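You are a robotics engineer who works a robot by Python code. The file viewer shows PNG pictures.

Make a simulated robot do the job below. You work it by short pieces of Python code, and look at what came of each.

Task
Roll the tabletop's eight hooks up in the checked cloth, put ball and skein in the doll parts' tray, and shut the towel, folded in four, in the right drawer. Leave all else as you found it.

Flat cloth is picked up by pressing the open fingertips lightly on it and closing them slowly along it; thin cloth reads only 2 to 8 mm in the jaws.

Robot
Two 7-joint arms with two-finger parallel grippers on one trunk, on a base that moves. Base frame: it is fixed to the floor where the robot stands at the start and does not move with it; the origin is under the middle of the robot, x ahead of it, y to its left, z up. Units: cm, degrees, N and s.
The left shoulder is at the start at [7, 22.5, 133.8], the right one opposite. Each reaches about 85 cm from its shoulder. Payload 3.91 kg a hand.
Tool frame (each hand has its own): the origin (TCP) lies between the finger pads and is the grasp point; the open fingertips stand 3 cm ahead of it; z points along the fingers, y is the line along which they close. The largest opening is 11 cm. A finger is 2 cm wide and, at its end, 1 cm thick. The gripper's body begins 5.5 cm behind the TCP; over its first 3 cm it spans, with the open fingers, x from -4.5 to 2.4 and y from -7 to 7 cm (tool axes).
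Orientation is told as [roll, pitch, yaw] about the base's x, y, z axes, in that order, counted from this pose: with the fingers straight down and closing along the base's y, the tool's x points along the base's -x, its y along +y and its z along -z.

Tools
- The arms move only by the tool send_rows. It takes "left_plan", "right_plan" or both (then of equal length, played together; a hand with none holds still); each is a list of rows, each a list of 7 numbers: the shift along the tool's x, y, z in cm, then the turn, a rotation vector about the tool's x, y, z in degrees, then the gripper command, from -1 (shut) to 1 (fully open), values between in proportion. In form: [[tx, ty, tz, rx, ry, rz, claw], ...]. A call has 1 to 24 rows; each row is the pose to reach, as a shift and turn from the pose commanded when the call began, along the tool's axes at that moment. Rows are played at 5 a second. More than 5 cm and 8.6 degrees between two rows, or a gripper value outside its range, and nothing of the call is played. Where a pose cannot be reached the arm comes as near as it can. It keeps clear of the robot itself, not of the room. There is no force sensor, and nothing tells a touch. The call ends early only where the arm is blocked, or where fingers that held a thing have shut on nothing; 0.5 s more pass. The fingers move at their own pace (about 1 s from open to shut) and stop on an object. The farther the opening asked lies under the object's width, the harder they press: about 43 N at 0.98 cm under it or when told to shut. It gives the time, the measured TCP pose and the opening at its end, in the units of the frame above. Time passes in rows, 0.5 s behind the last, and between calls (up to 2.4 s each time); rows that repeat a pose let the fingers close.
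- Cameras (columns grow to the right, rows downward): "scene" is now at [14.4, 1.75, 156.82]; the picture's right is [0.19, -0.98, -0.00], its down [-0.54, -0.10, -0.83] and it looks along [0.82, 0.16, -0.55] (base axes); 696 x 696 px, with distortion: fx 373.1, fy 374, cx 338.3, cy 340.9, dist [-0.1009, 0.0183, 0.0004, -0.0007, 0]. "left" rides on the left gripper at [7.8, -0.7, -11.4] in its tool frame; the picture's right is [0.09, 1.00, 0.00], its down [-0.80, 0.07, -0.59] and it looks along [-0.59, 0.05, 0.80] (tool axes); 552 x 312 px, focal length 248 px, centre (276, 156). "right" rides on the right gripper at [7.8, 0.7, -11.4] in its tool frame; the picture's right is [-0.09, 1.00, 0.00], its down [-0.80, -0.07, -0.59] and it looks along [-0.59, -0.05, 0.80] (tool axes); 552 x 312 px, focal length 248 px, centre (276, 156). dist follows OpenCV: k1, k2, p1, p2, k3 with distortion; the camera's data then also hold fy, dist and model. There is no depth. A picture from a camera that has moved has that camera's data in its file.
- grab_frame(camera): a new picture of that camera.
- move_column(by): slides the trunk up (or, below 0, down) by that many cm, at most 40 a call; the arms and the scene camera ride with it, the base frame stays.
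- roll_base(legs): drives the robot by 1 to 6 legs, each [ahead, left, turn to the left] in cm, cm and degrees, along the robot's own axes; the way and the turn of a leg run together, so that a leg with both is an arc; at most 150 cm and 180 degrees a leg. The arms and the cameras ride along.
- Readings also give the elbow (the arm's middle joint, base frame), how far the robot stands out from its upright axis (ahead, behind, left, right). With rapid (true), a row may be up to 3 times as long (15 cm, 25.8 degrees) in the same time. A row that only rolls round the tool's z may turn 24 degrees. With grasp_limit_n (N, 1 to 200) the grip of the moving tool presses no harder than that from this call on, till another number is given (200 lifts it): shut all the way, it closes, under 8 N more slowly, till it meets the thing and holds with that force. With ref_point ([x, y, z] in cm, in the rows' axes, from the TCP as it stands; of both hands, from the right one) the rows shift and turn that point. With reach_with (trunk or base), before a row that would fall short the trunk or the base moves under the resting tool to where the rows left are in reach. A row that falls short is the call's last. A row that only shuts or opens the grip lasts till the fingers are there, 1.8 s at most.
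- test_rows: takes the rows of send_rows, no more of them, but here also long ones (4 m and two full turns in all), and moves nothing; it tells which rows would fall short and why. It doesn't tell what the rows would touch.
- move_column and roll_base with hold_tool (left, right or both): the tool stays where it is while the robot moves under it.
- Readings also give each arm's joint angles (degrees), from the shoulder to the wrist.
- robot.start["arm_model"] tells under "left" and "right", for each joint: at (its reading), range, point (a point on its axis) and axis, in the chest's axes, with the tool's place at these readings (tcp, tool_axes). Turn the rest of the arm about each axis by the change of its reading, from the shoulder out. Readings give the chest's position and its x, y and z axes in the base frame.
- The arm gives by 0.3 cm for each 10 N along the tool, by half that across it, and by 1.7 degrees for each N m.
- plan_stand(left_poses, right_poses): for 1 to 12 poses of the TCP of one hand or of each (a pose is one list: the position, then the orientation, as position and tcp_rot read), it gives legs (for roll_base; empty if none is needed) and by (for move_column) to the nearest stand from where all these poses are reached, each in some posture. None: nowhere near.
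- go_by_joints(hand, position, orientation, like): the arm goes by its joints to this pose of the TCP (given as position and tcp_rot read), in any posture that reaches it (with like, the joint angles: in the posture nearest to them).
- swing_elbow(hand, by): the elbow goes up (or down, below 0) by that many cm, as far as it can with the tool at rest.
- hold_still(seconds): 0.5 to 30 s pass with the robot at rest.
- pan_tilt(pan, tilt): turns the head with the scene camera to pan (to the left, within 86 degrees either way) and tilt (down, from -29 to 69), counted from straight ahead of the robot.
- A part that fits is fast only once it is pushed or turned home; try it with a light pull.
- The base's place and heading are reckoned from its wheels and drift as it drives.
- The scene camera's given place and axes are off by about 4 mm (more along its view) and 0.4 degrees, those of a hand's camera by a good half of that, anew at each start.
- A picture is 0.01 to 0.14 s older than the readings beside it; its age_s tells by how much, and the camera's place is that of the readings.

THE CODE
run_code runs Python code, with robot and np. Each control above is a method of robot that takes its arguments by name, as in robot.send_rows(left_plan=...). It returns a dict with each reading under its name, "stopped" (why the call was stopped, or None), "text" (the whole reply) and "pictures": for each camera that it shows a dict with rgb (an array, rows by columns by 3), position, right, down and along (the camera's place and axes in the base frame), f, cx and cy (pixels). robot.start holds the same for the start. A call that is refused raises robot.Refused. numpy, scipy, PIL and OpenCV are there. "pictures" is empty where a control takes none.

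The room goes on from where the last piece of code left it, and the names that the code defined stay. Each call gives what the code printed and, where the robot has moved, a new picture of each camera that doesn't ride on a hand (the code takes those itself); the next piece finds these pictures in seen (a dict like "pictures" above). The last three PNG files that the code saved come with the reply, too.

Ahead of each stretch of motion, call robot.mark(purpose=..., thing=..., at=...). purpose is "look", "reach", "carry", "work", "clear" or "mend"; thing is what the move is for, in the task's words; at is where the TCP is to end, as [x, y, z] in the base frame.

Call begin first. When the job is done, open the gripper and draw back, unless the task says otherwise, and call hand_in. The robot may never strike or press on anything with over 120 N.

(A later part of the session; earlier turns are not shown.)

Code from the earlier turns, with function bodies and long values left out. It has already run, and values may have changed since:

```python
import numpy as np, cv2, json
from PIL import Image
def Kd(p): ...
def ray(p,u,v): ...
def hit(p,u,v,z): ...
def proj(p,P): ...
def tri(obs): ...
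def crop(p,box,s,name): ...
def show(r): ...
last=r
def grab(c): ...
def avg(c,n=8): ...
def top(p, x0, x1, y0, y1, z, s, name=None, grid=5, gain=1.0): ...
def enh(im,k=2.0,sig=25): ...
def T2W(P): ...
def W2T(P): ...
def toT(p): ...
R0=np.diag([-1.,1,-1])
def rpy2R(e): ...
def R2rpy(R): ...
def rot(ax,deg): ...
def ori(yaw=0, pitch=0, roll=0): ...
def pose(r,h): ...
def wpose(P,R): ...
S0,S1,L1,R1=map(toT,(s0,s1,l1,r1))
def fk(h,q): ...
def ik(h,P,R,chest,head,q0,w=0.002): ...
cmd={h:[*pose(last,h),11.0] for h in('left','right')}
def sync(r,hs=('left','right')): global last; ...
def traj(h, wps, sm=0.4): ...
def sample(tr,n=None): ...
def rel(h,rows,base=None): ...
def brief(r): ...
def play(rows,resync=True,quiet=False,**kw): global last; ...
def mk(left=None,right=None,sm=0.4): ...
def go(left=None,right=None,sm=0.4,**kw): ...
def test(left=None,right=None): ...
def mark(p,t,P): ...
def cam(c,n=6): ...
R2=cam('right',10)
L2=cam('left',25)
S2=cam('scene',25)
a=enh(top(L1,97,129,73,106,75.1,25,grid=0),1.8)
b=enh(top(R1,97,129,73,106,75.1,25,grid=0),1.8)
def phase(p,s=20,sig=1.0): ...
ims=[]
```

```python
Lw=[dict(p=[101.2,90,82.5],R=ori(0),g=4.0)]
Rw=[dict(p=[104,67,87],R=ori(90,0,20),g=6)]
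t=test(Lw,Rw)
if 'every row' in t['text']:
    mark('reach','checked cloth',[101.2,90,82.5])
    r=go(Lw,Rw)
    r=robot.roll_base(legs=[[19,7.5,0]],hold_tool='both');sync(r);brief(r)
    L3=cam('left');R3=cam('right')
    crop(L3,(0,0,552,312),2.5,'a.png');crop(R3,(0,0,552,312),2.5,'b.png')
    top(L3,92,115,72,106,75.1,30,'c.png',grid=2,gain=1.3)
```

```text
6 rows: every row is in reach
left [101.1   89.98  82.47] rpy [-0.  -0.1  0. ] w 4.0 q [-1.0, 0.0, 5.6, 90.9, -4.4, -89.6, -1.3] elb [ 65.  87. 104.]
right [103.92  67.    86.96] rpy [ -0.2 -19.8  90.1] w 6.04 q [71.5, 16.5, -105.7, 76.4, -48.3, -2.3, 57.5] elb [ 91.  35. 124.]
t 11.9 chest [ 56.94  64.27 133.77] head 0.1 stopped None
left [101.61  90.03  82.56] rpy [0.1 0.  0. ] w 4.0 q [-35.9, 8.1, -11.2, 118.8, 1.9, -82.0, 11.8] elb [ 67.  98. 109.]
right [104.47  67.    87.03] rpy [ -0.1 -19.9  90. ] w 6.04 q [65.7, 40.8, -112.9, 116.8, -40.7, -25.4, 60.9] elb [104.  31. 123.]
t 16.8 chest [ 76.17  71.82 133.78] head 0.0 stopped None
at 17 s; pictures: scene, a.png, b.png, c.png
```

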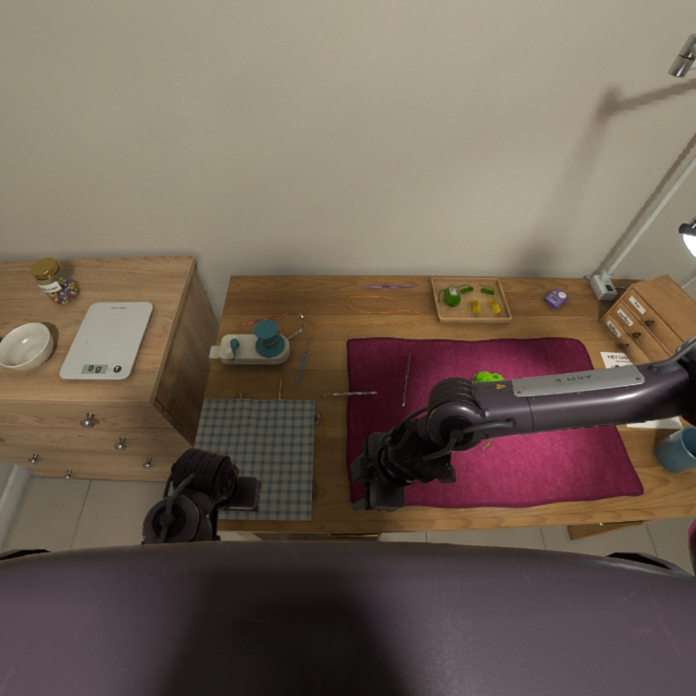

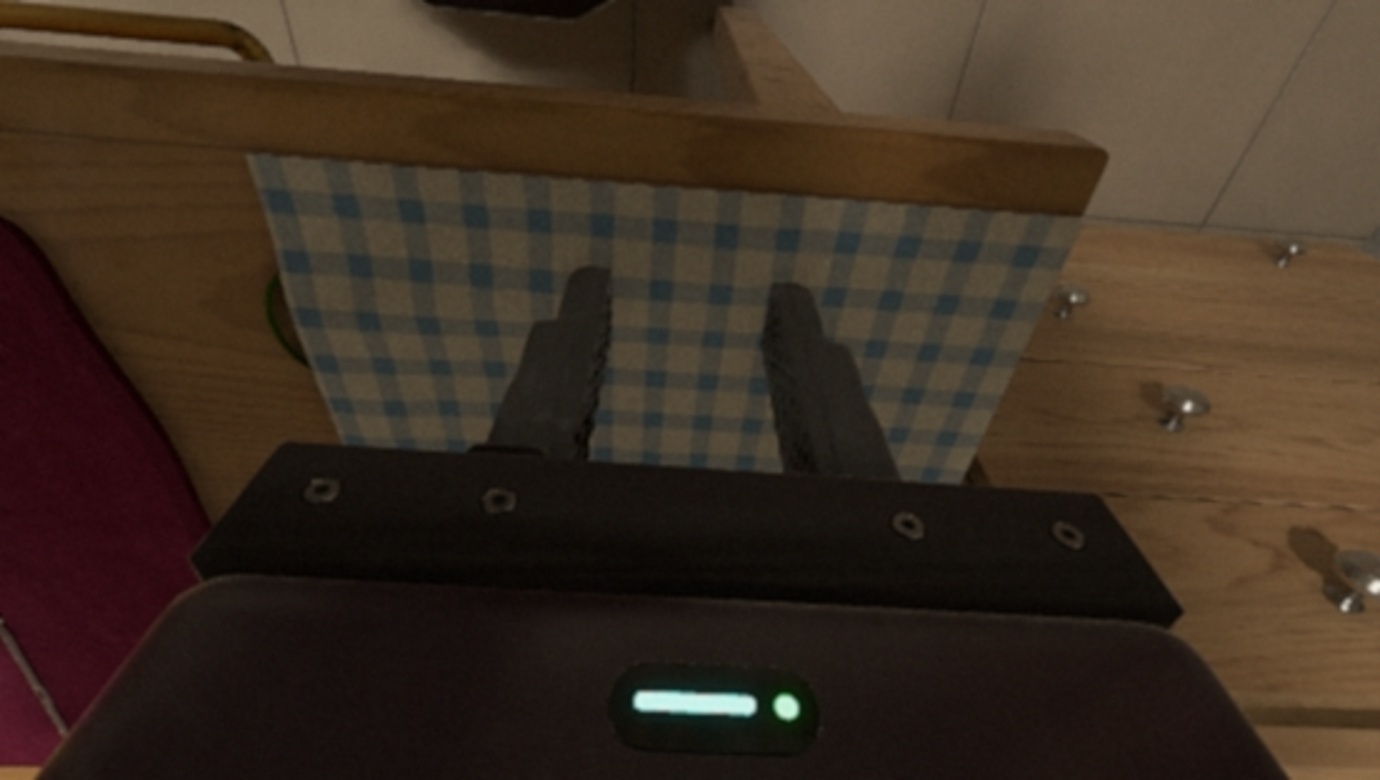

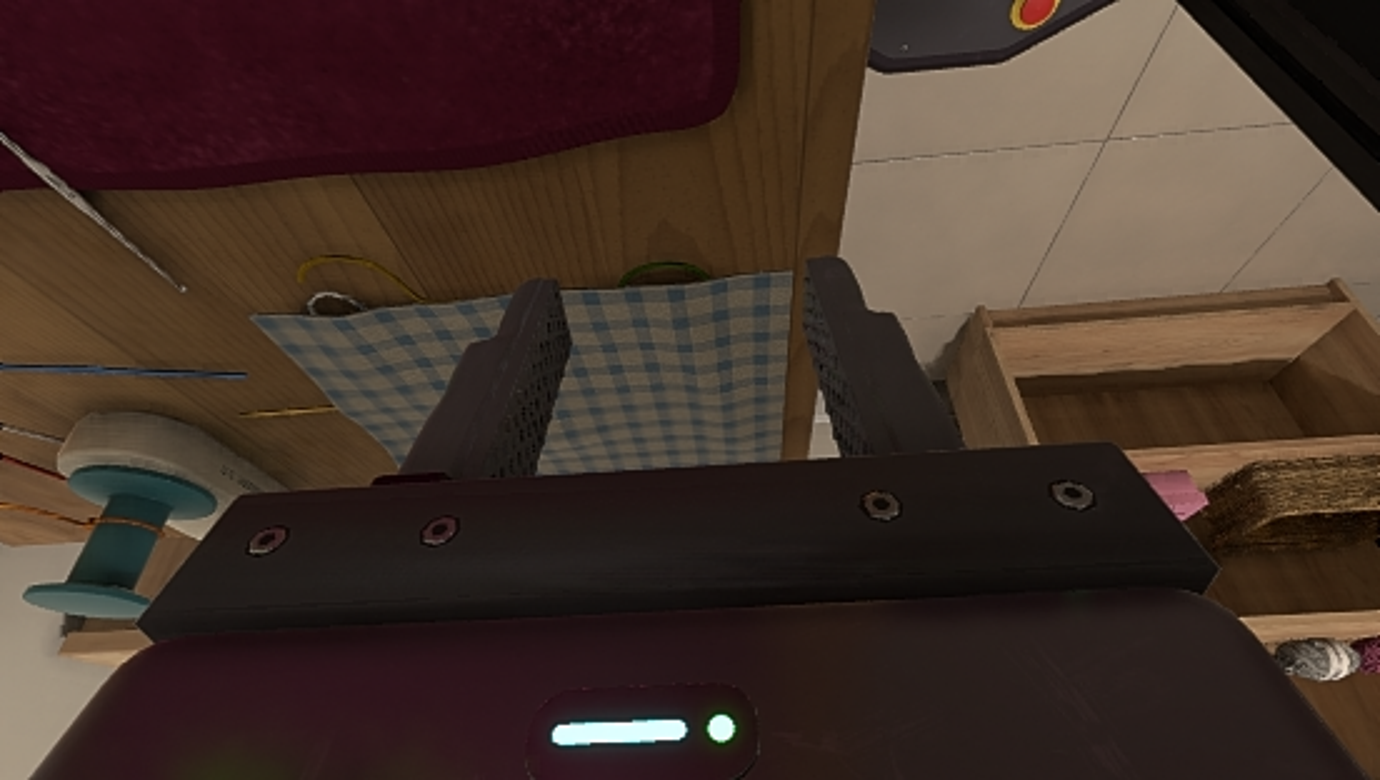

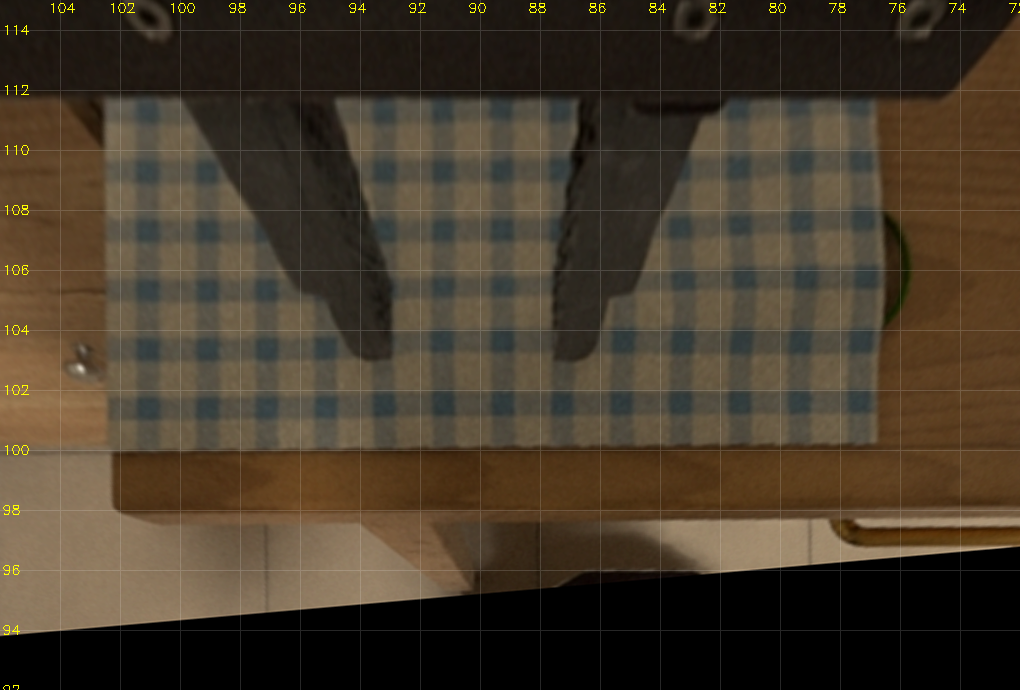

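```python
S3=cam('scene',15)
crop(S0,(245,140,345,240),8,'a.png');crop(S1,(540,0,696,200),5,'b.png')
print('knob',tri([(S0,262.5,208),(S1,567,138),(S3,683,228)]))
print('knob2',tri([(S0,298.5,210.5),(S1,642,152)]))
print('joint',tri([(S0,317,160),(S1,586,15),(S3,683,58)]))
ims=[]
for h,p in(('left',L3),('right',R3)):
    P,R=pose(last,h);w=last[h+'_width']
    im=cv2.resize(np.clip(p['rgb']*2.0,0,255).astype(np.uint8)[80:200,180:380],None,fx=6,fy=6,interpolation=cv2.INTER_CUBIC)
    for sx in(1,-1):
        for sy in(1,-1):
            for zz in (3,0):
                u,v=proj(p,P+R@np.array([sx,sy*w/2,zz]))[0];cv2.circle(im,(int((u-180+.5)*6),int((v-80+.5)*6)),3,(255,0,0),-1)
    ims.append(im)
Image.fromarray(np.vstack(ims)).save('c.png')
```

```text
knob (array([121.01,  32.47, 129.71]), [0.2894486423460002, 0.3444831892065429, 0.40528078108065374])
knob2 (array([118.62,  21.53, 129.81]), [0.2353716044959829, 0.2353716044959992])
joint (array([150.61,  20.68, 138.49]), [0.6828295050393643, 0.27085314284102036, 0.5865197042998292])
at 17 s; pictures: a.png, b.png, c.png
```

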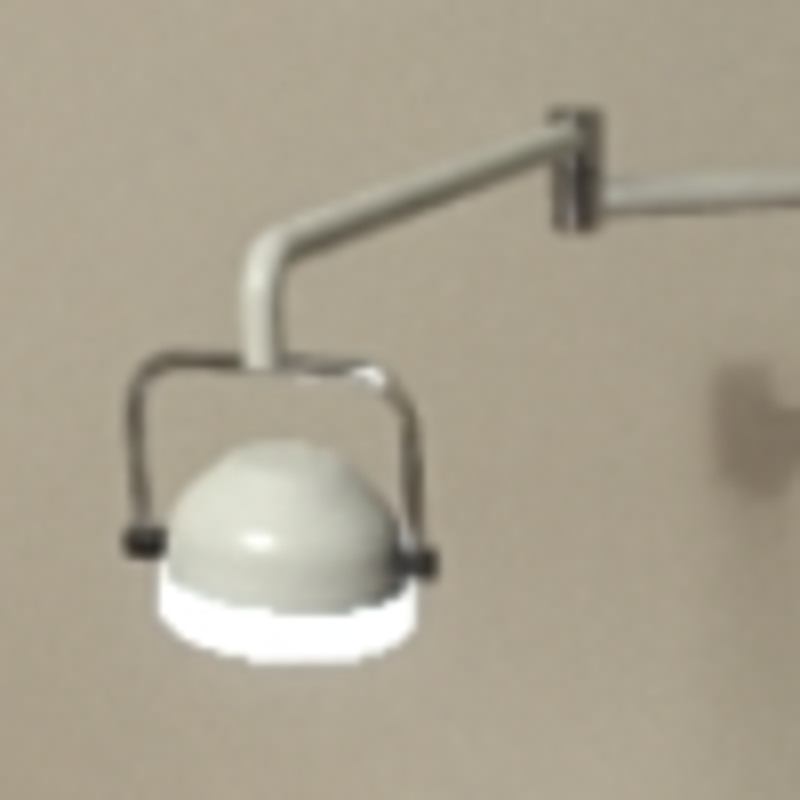

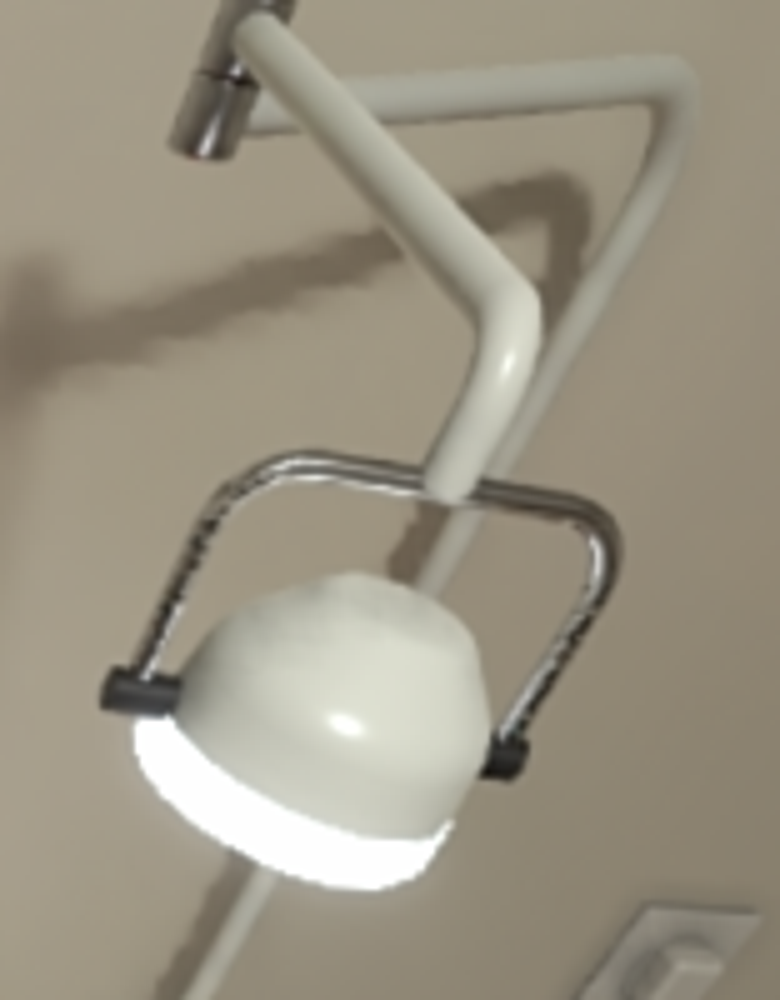

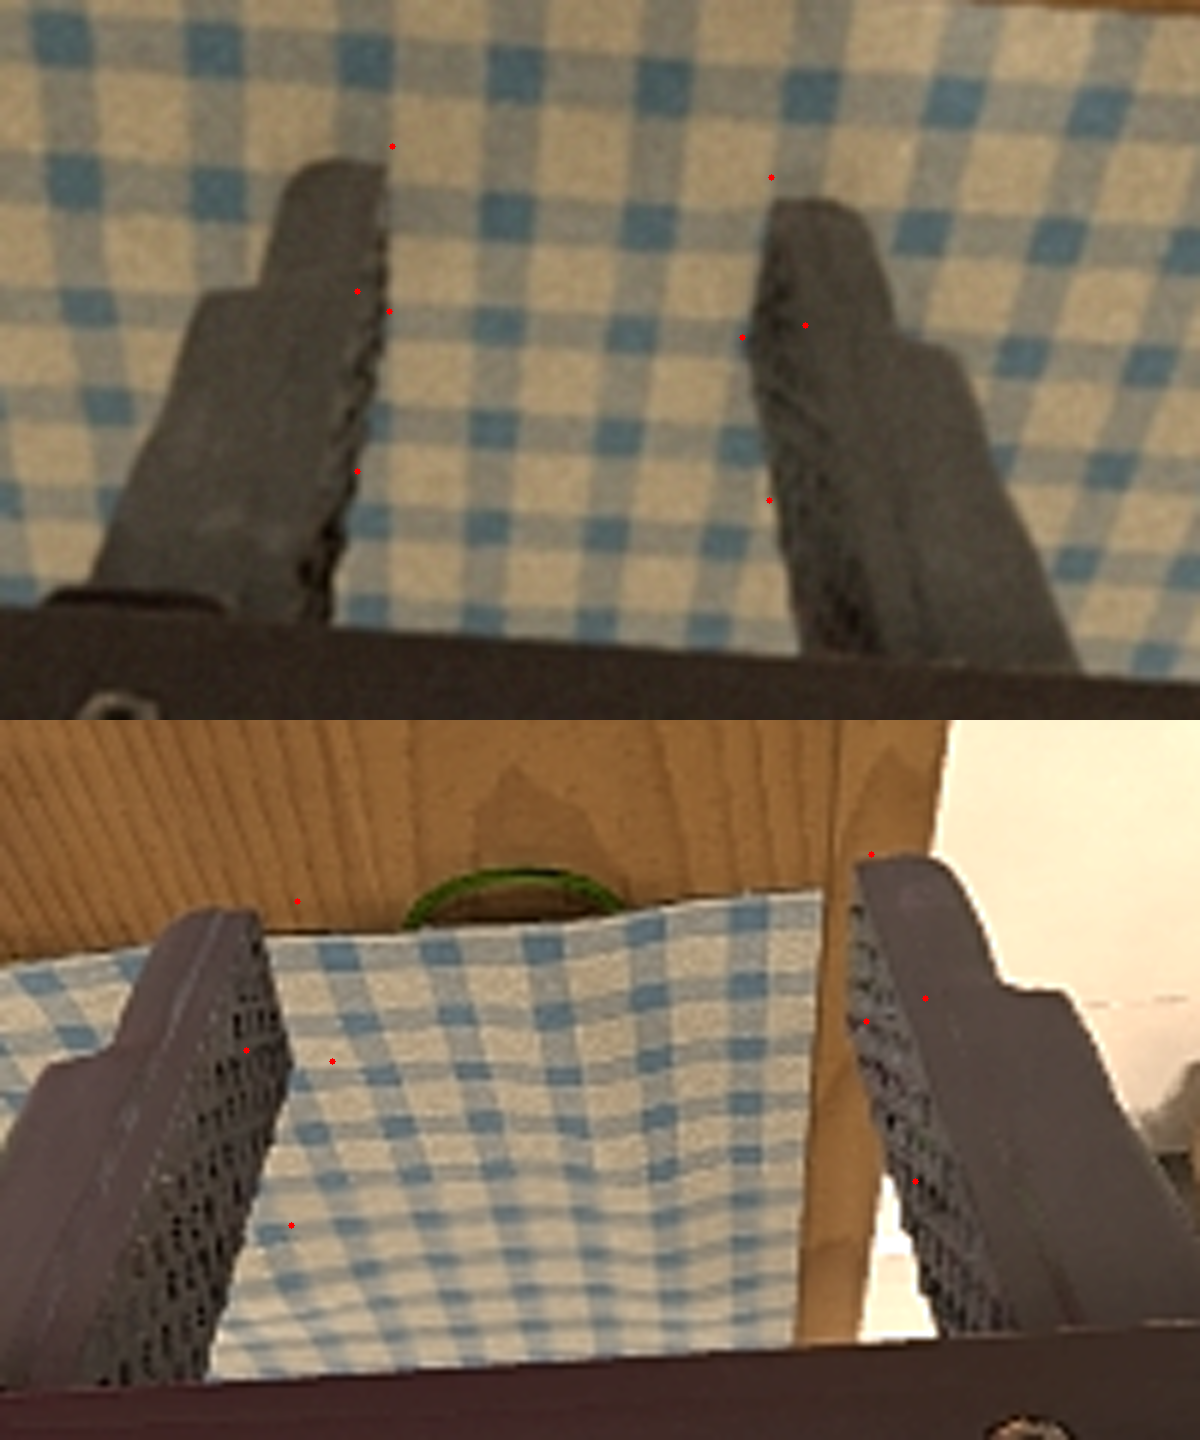

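```python
def cam(c,n=6):
    p=toT(avg(c,n))
    if c=='left': p['position']=p['position']-0.1*p['down']+0.03*p['right']
    if c=='right': p['position']=p['position']+0.3*p['right']-0.03*p['down']
    return p
mark('reach','checked cloth',[101.2,89.8,77.9])
r=robot.swing_elbow(hand='right',by=-12);sync(r);brief(r)
r=go([dict(p=[101.2,89.8,79],R=ori(0),g=4,v=10),dict(p=[101.2,89.8,77.9],v=3)],resync=False)
print(cmd['left'][0])
L4=cam('left');crop(L4,(130,0,430,190),4,'a.png')
```

```text
left [101.56  90.03  82.56] rpy [0.1 0.  0. ] w 4.0 q [-35.9, 8.0, -11.2, 118.8, 1.9, -82.1, 11.8] elb [ 67.  98. 108.]
right [104.4   67.    87.03] rpy [  0.  -19.9  90.1] w 6.04 q [18.3, 39.9, -57.5, 114.0, -66.1, -40.5, 40.7] elb [ 92.  31. 111.]
t 18.5 chest [ 76.07  71.84 133.74] head 0.0 stopped None
left [101.28  89.76  78.15] rpy [ 0.1 -0.1  0. ] w 4.0 q [-34.1, 7.8, -12.0, 110.6, 2.1, -75.5, 12.1] elb [ 68.  98. 108.]
right [104.42  67.02  87.05] rpy [ -0.1 -19.9  90.1] w 6.04 q [18.5, 39.9, -57.8, 114.0, -66.0, -40.6, 40.8] elb [ 92.  31. 111.]
t 19.9 chest [ 76.06  71.81 133.76] head 0.0 stopped None
[101.2  89.8  77.9]
at 20 s; pictures: scene, a.png
```

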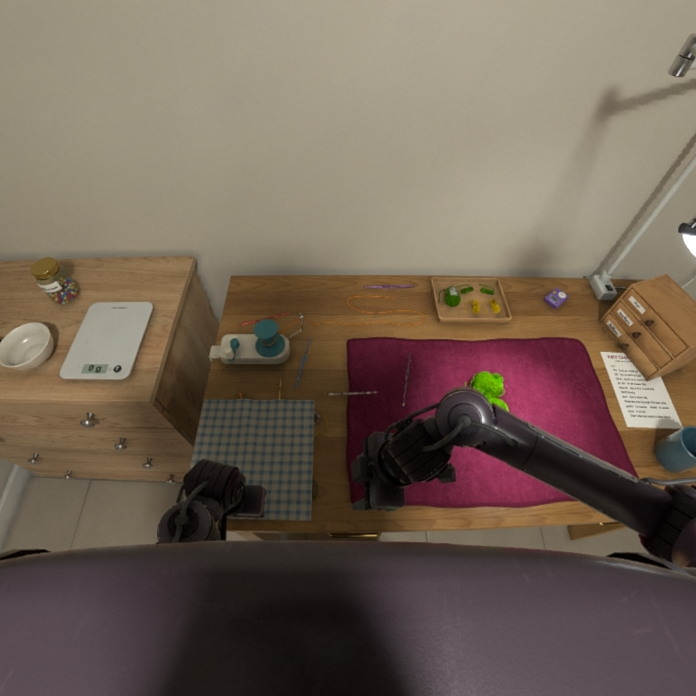

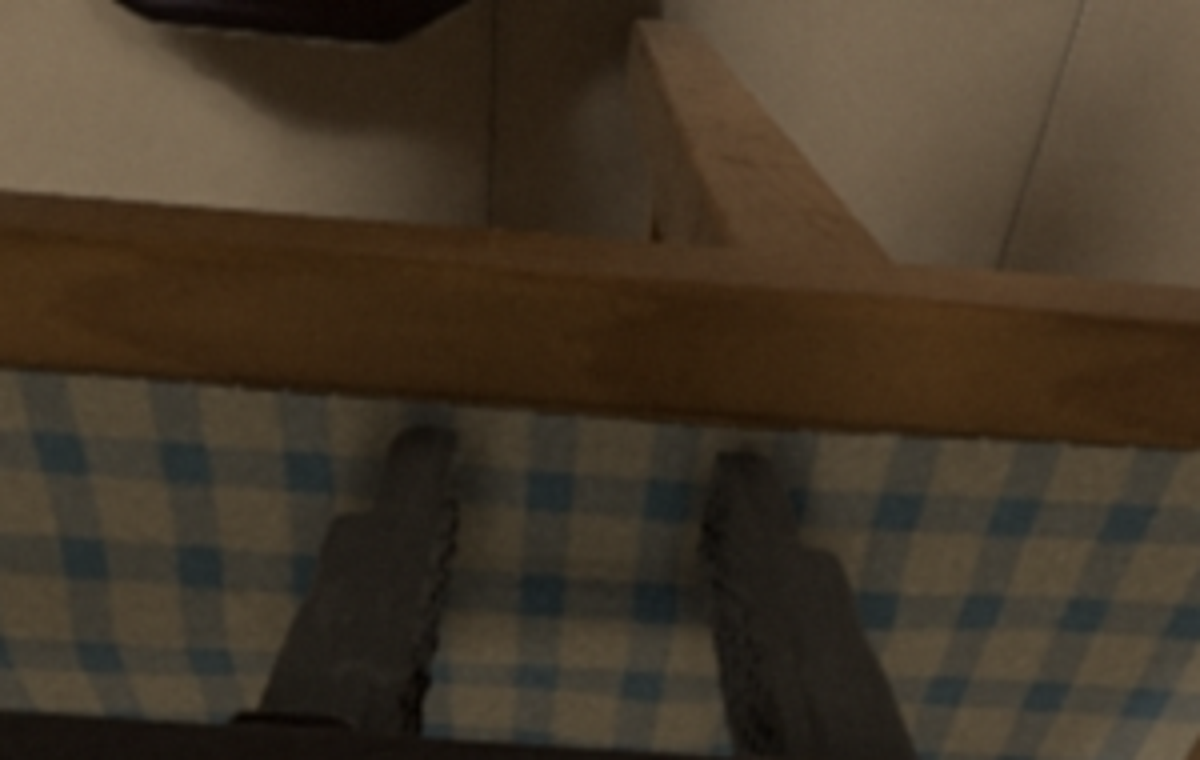

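```python
mark('work','checked cloth',[101.2,89.8,78])
r=go([dict(p=[101.2,89.8,77.95],g=0,T=1.8),dict(T=0.4)],resync=False,sm=0.2)
L4=cam('left');crop(L4,(130,0,430,190),4,'a.png')
R4=cam('right');crop(R4,(0,0,552,312),2.5,'b.png')
```

```text
left [101.33  89.77  78.15] rpy [0.  0.1 0. ] w 0.78 q [-34.0, 7.4, -11.6, 110.5, 1.7, -75.8, 11.9] elb [ 68.  98. 108.]
right [104.42  67.01  87.05] rpy [ -0.1 -19.9  90. ] w 6.04 q [18.5, 39.8, -57.8, 114.0, -66.0, -40.5, 40.8] elb [ 92.  31. 111.]
t 29.5 chest [ 76.05  71.79 133.75] head 0.0 stopped None
at 30 s; pictures: scene, a.png, b.png
```

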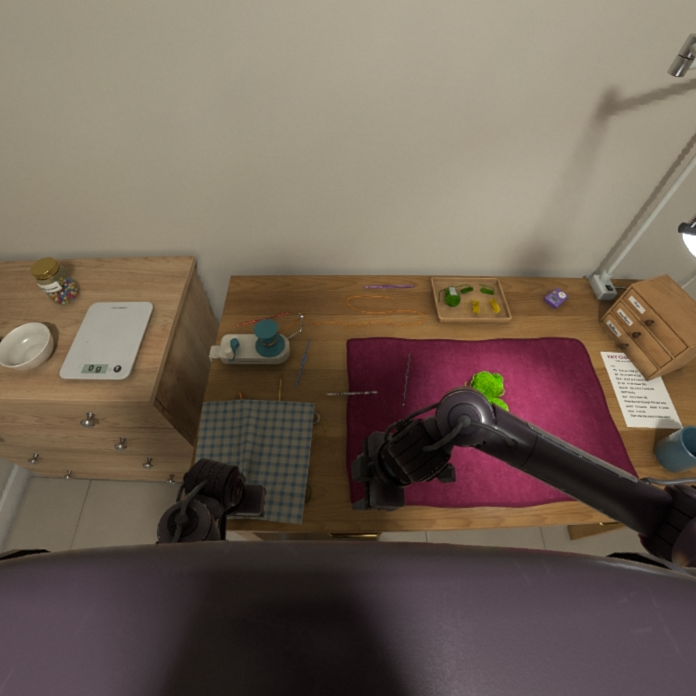

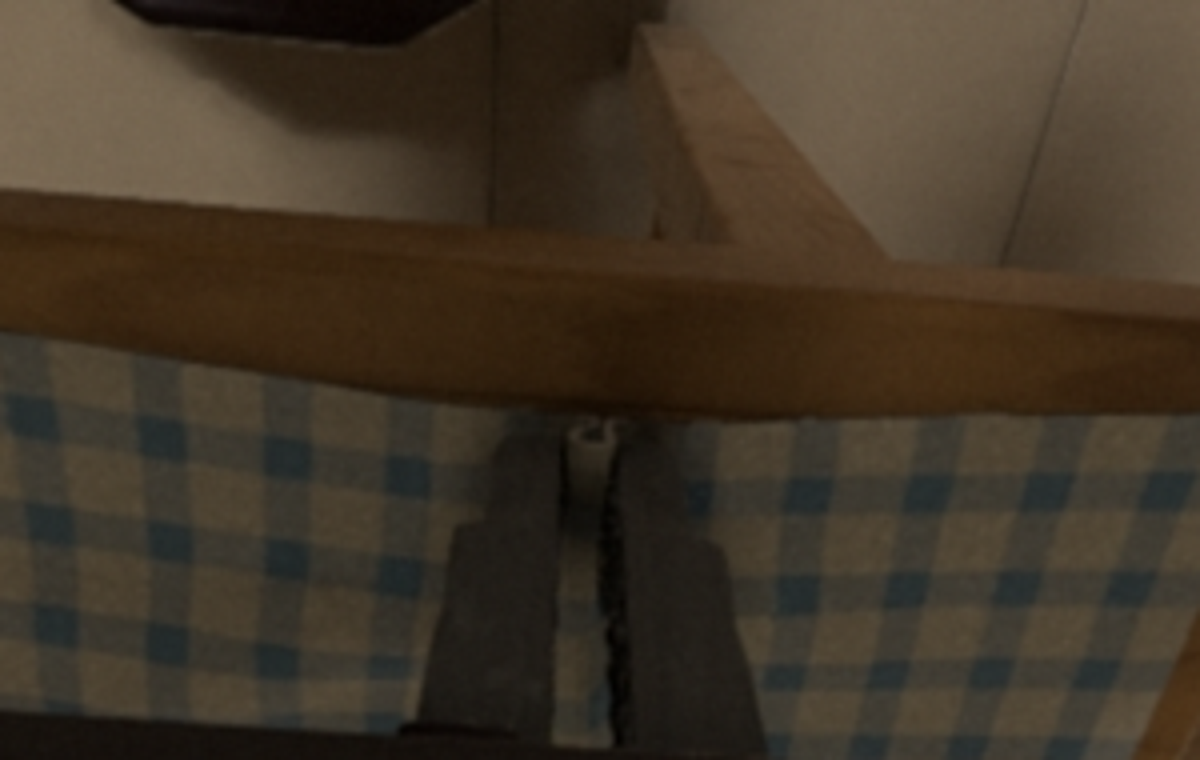

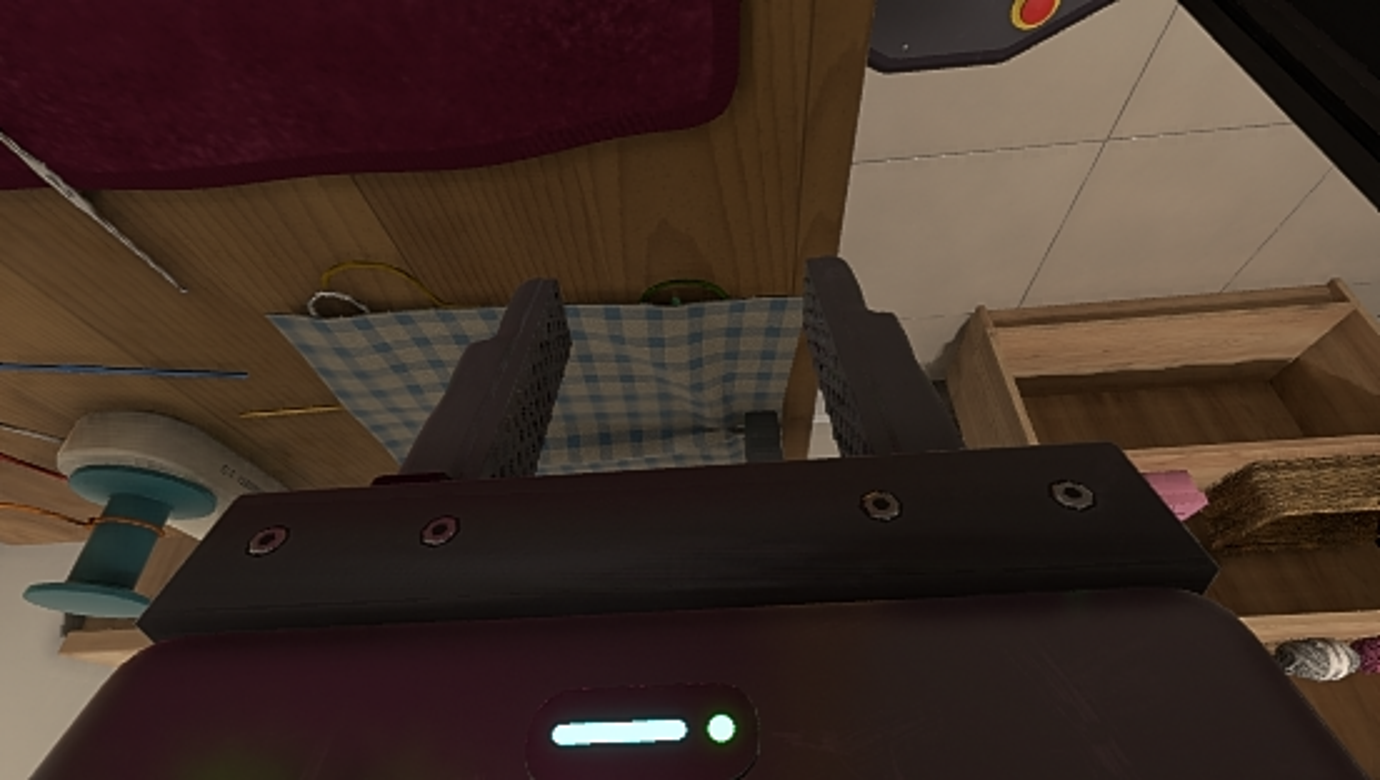

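```python
Lw=[dict(p=[102.2,89.8,82],v=10),dict(p=[107,89.8,87],v=12),dict(p=[114,89.8,89.5],v=12),dict(p=[119,89.8,89],v=12)]
t=test(Lw)
if 'every row' in t['text']:
    mark('work','checked cloth',[119,89.8,89])
    r=go(Lw)
    L5=cam('left');crop(L5,(0,0,552,312),2.5,'a.png')
    R5=cam('right');crop(R5,(0,0,552,312),2.5,'b.png')
    S5=cam('scene',12);top(S5,96,140,64,108,75.1,25,'c.png',grid=2,gain=1.5)
```

```text
13 rows: every row is in reach
left [119.04  89.81  88.94] rpy [-0.  -0.2  0. ] w 0.74 q [-1.5, -6.8, 4.5, 101.3, -36.6, -101.1, 31.1] elb [ 84.  91. 104.]
right [104.44  67.02  87.04] rpy [ -0.1 -19.9  90. ] w 6.04 q [18.4, 39.9, -57.8, 114.2, -65.9, -40.7, 40.8] elb [ 92.  31. 111.]
t 34.1 chest [ 76.25  71.8  133.77] head 0.0 stopped None
at 37 s; pictures: scene, a.png, b.png, c.png
```

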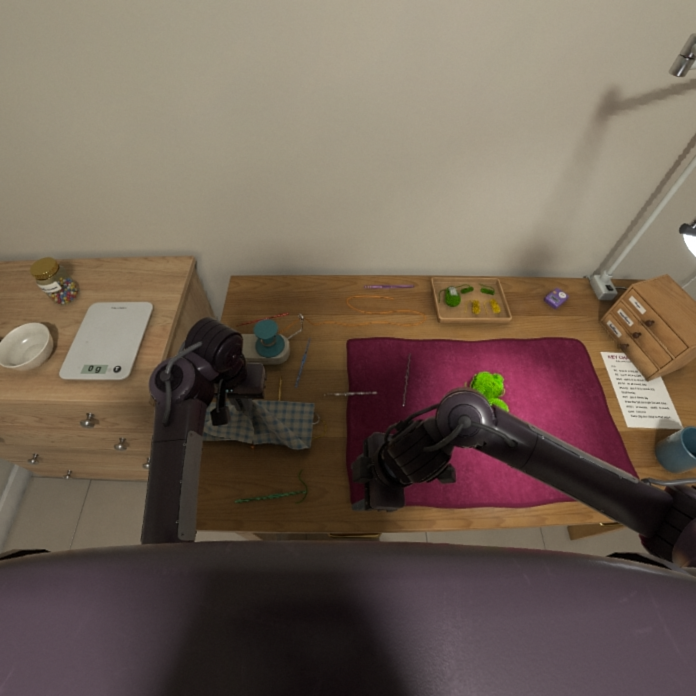

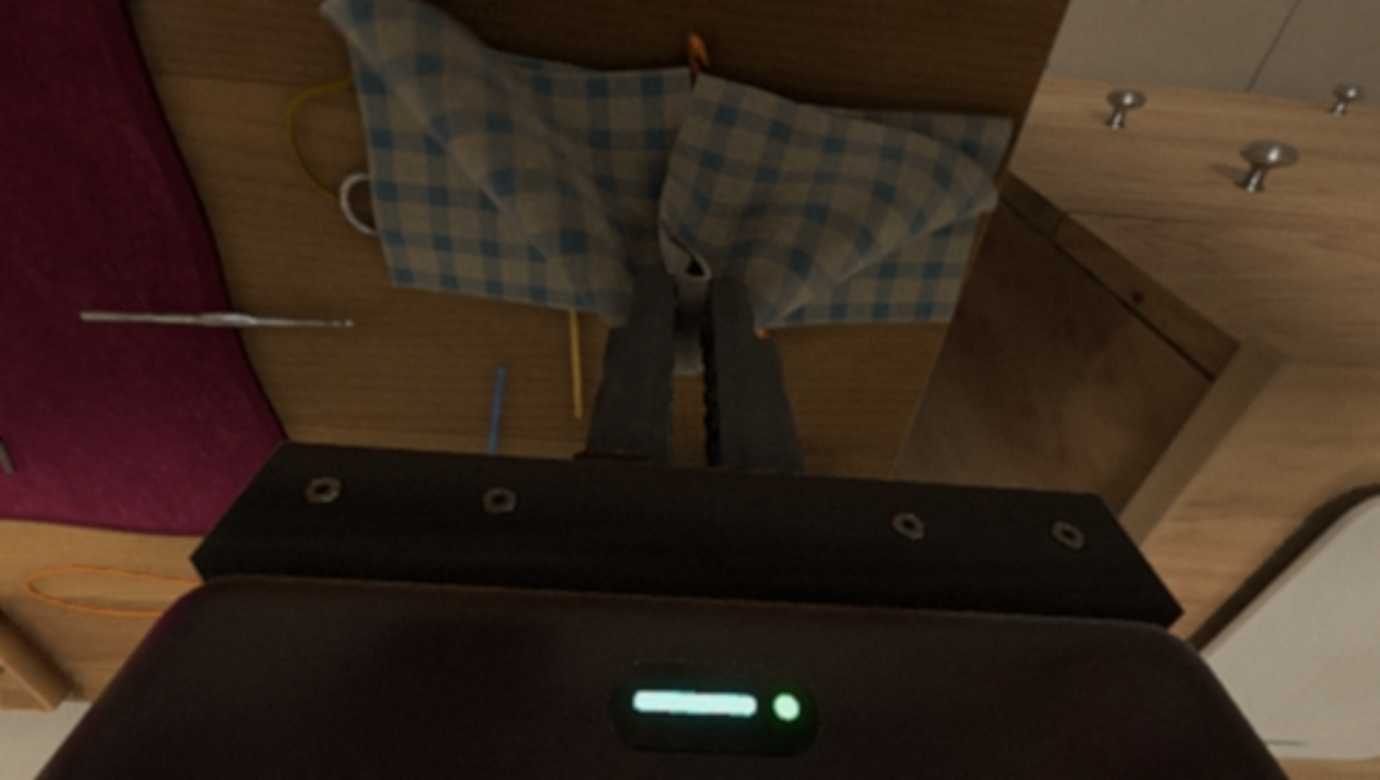

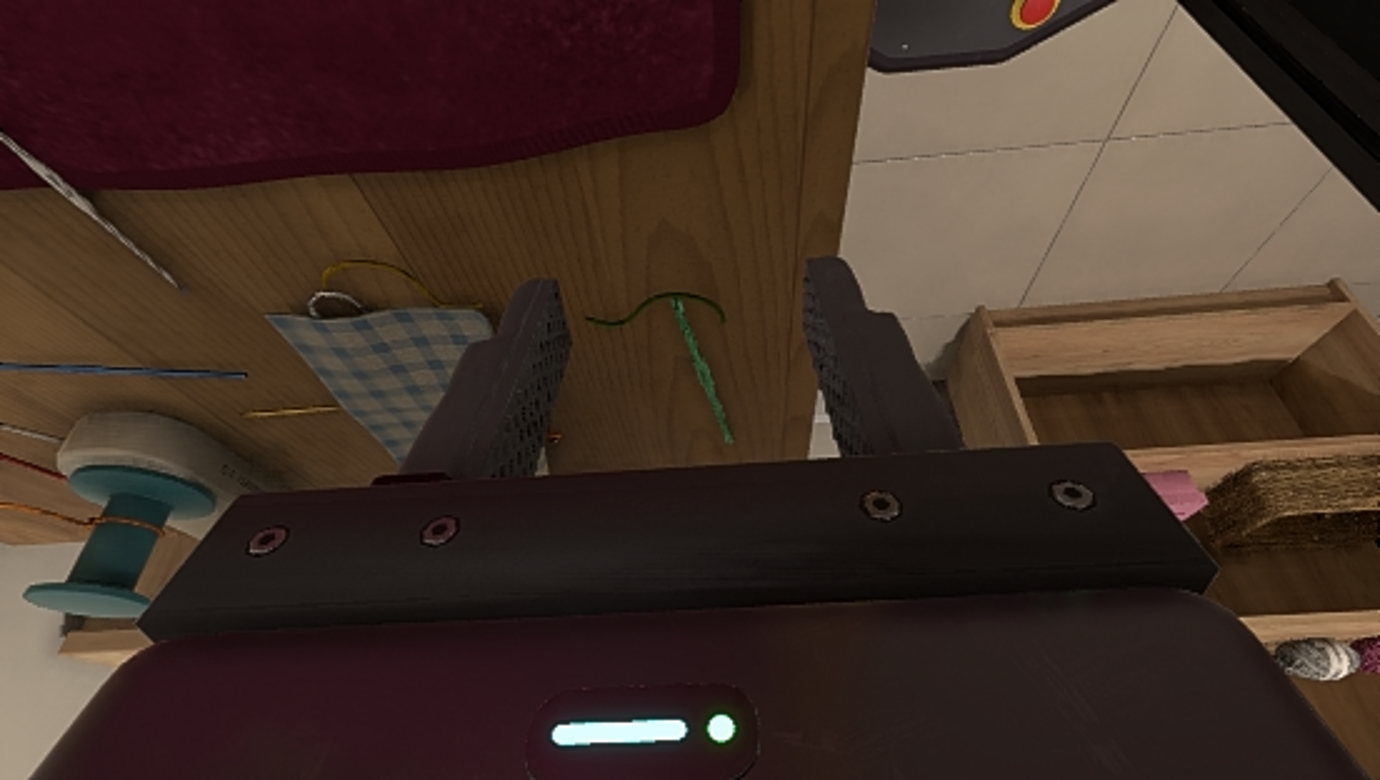

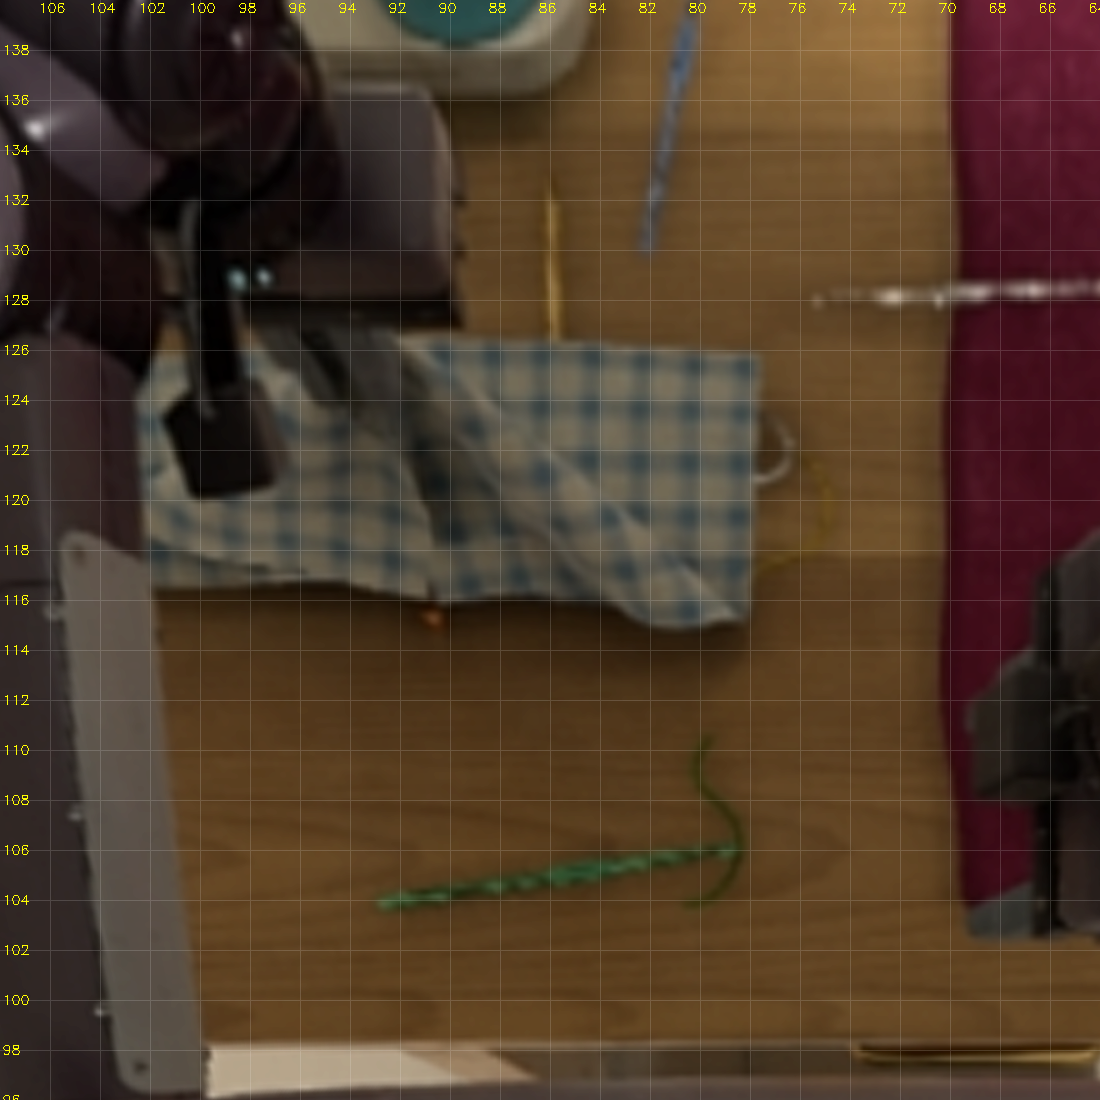

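```python
def hp(p,u,v,s=1,z=75.2): return hit(p,(u+.5)/s-.5,(v+.5)/s-.5,z)
e1,e2=hp(R5,675,298,2.5),hp(R5,729,441,2.5);print(e1,e2,np.linalg.norm(e1-e2))
def yawof(e1,e2): d=np.array(e2)-np.array(e1);return np.degrees(np.arctan2(d[1],d[0]))
def hookR(yaw,lean=0):
    # lean>0: the hand leans to its camera's side
    return rot('z',yaw)@rot('y',-lean)@R0
def hookP(G,R,zt=75.0):
    # TCP so that the fingertip's lowest corner is at zt, and the pad's low part at G
    low=max(-(R@np.array([sx*.9,0,3]))[2] for sx in(1,-1))
    c=R@np.array([np.clip(-R[2,0]*2,-.5,.5),0,2.85])
    return np.array([G[0]-c[0],G[1]-c[1],zt+low])
yw=yawof(e1,e2);G=(e1+e2)/2;Rg=hookR(yw,15);Pg=hookP(G,Rg);print(yw,G,Pg)
Rw=[dict(p=Pg+[0,-3,5],R=Rg,g=2.6),dict(p=Pg+[0,0,2.2],v=12)]
t=test(None,Rw+[dict(p=Pg)])
if 'every row' in t['text']:
    mark('reach','green hook',Pg)
    r=go(None,Rw)
    R6=cam('right');crop(R6,(130,0,430,190),4,'a.png');top(R6,98,114,74,98,75.2,40,'b.png',grid=1,gain=1.6)
```

```text
[105.56  77.76  75.2 ] [103.46  92.02  75.2 ] 14.41599964549557
98.39256003137038 [104.51  84.89  75.2 ] [104.55  84.64  78.13]
8 rows: every row is in reach
left [119.06  89.93  88.97] rpy [-0.1 -0.2  0. ] w 0.74 q [-1.4, -6.9, 4.5, 101.4, -36.5, -101.2, 31.1] elb [ 84.  91. 104.]
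right [104.69  84.78  80.34] rpy [  0.  -14.8  98.1] w 2.6 q [27.1, 4.6, -72.6, 78.0, -58.6, -50.3, 32.0] elb [ 97.  49. 107.]
t 41.7 chest [ 76.27  71.94 133.77] head 0.0 stopped None
at 42 s; pictures: scene, a.png, b.png
```

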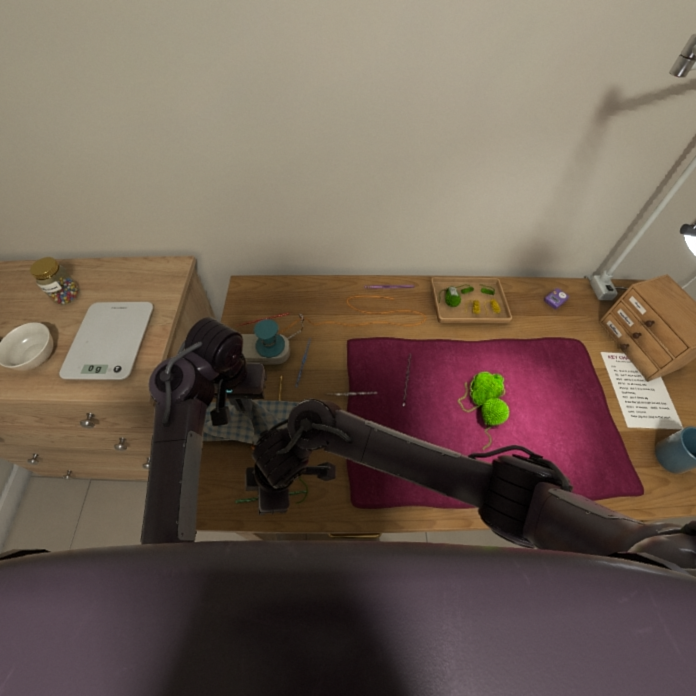

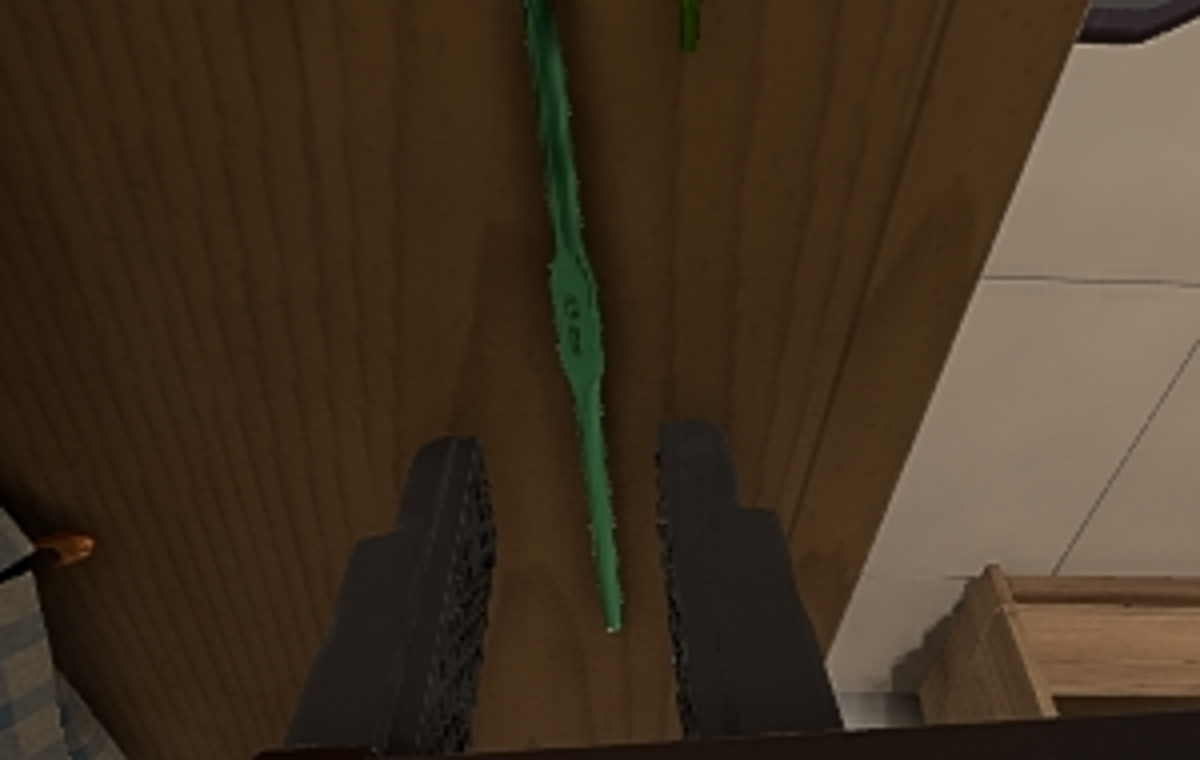

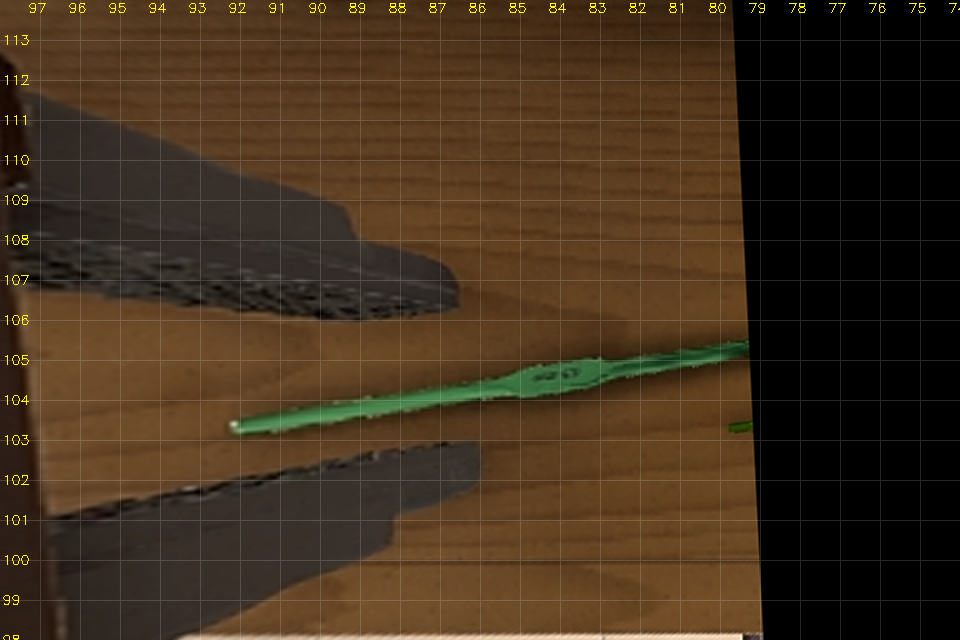

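```python
G=np.array([104.25,86.4]);Pg=hookP(G,Rg,74.97)
mark('reach','green hook',Pg)
r=go(None,[dict(p=Pg+[0,0,.8],R=Rg,g=1.8,v=8),dict(p=Pg,v=4)],resync=False);print(Pg)
r=go(None,[dict(g=0,T=0.2),dict(T=.4)],sm=0.0,resync=False)
R6=cam('right');crop(R6,(130,0,430,190),4,'a.png')
```

```text
left [119.07  89.94  88.97] rpy [-0.1 -0.2  0. ] w 0.74 q [-1.4, -6.9, 4.5, 101.4, -36.5, -101.2, 31.1] elb [ 84.  91. 104.]
right [104.3   86.13  78.11] rpy [  0.1 -15.2  98.6] w 1.8 q [27.3, 2.2, -75.5, 72.4, -52.7, -47.9, 27.6] elb [ 97.  50. 107.]
t 42.9 chest [ 76.27  71.96 133.78] head 0.0 stopped None
[104.29  86.15  78.1 ]
left [119.07  89.94  88.96] rpy [-0.1 -0.2  0. ] w 0.74 q [-1.4, -6.9, 4.5, 101.4, -36.5, -101.2, 31.1] elb [ 84.  91. 104.]
right [104.28  86.08  78.11] rpy [  0.1 -15.2  98.6] w 0.28 q [27.2, 2.2, -75.5, 72.5, -52.7, -47.9, 27.6] elb [ 97.  50. 107.]
t 44.1 chest [ 76.27  71.95 133.77] head 0.0 stopped None
at 44 s; pictures: scene, a.png
```

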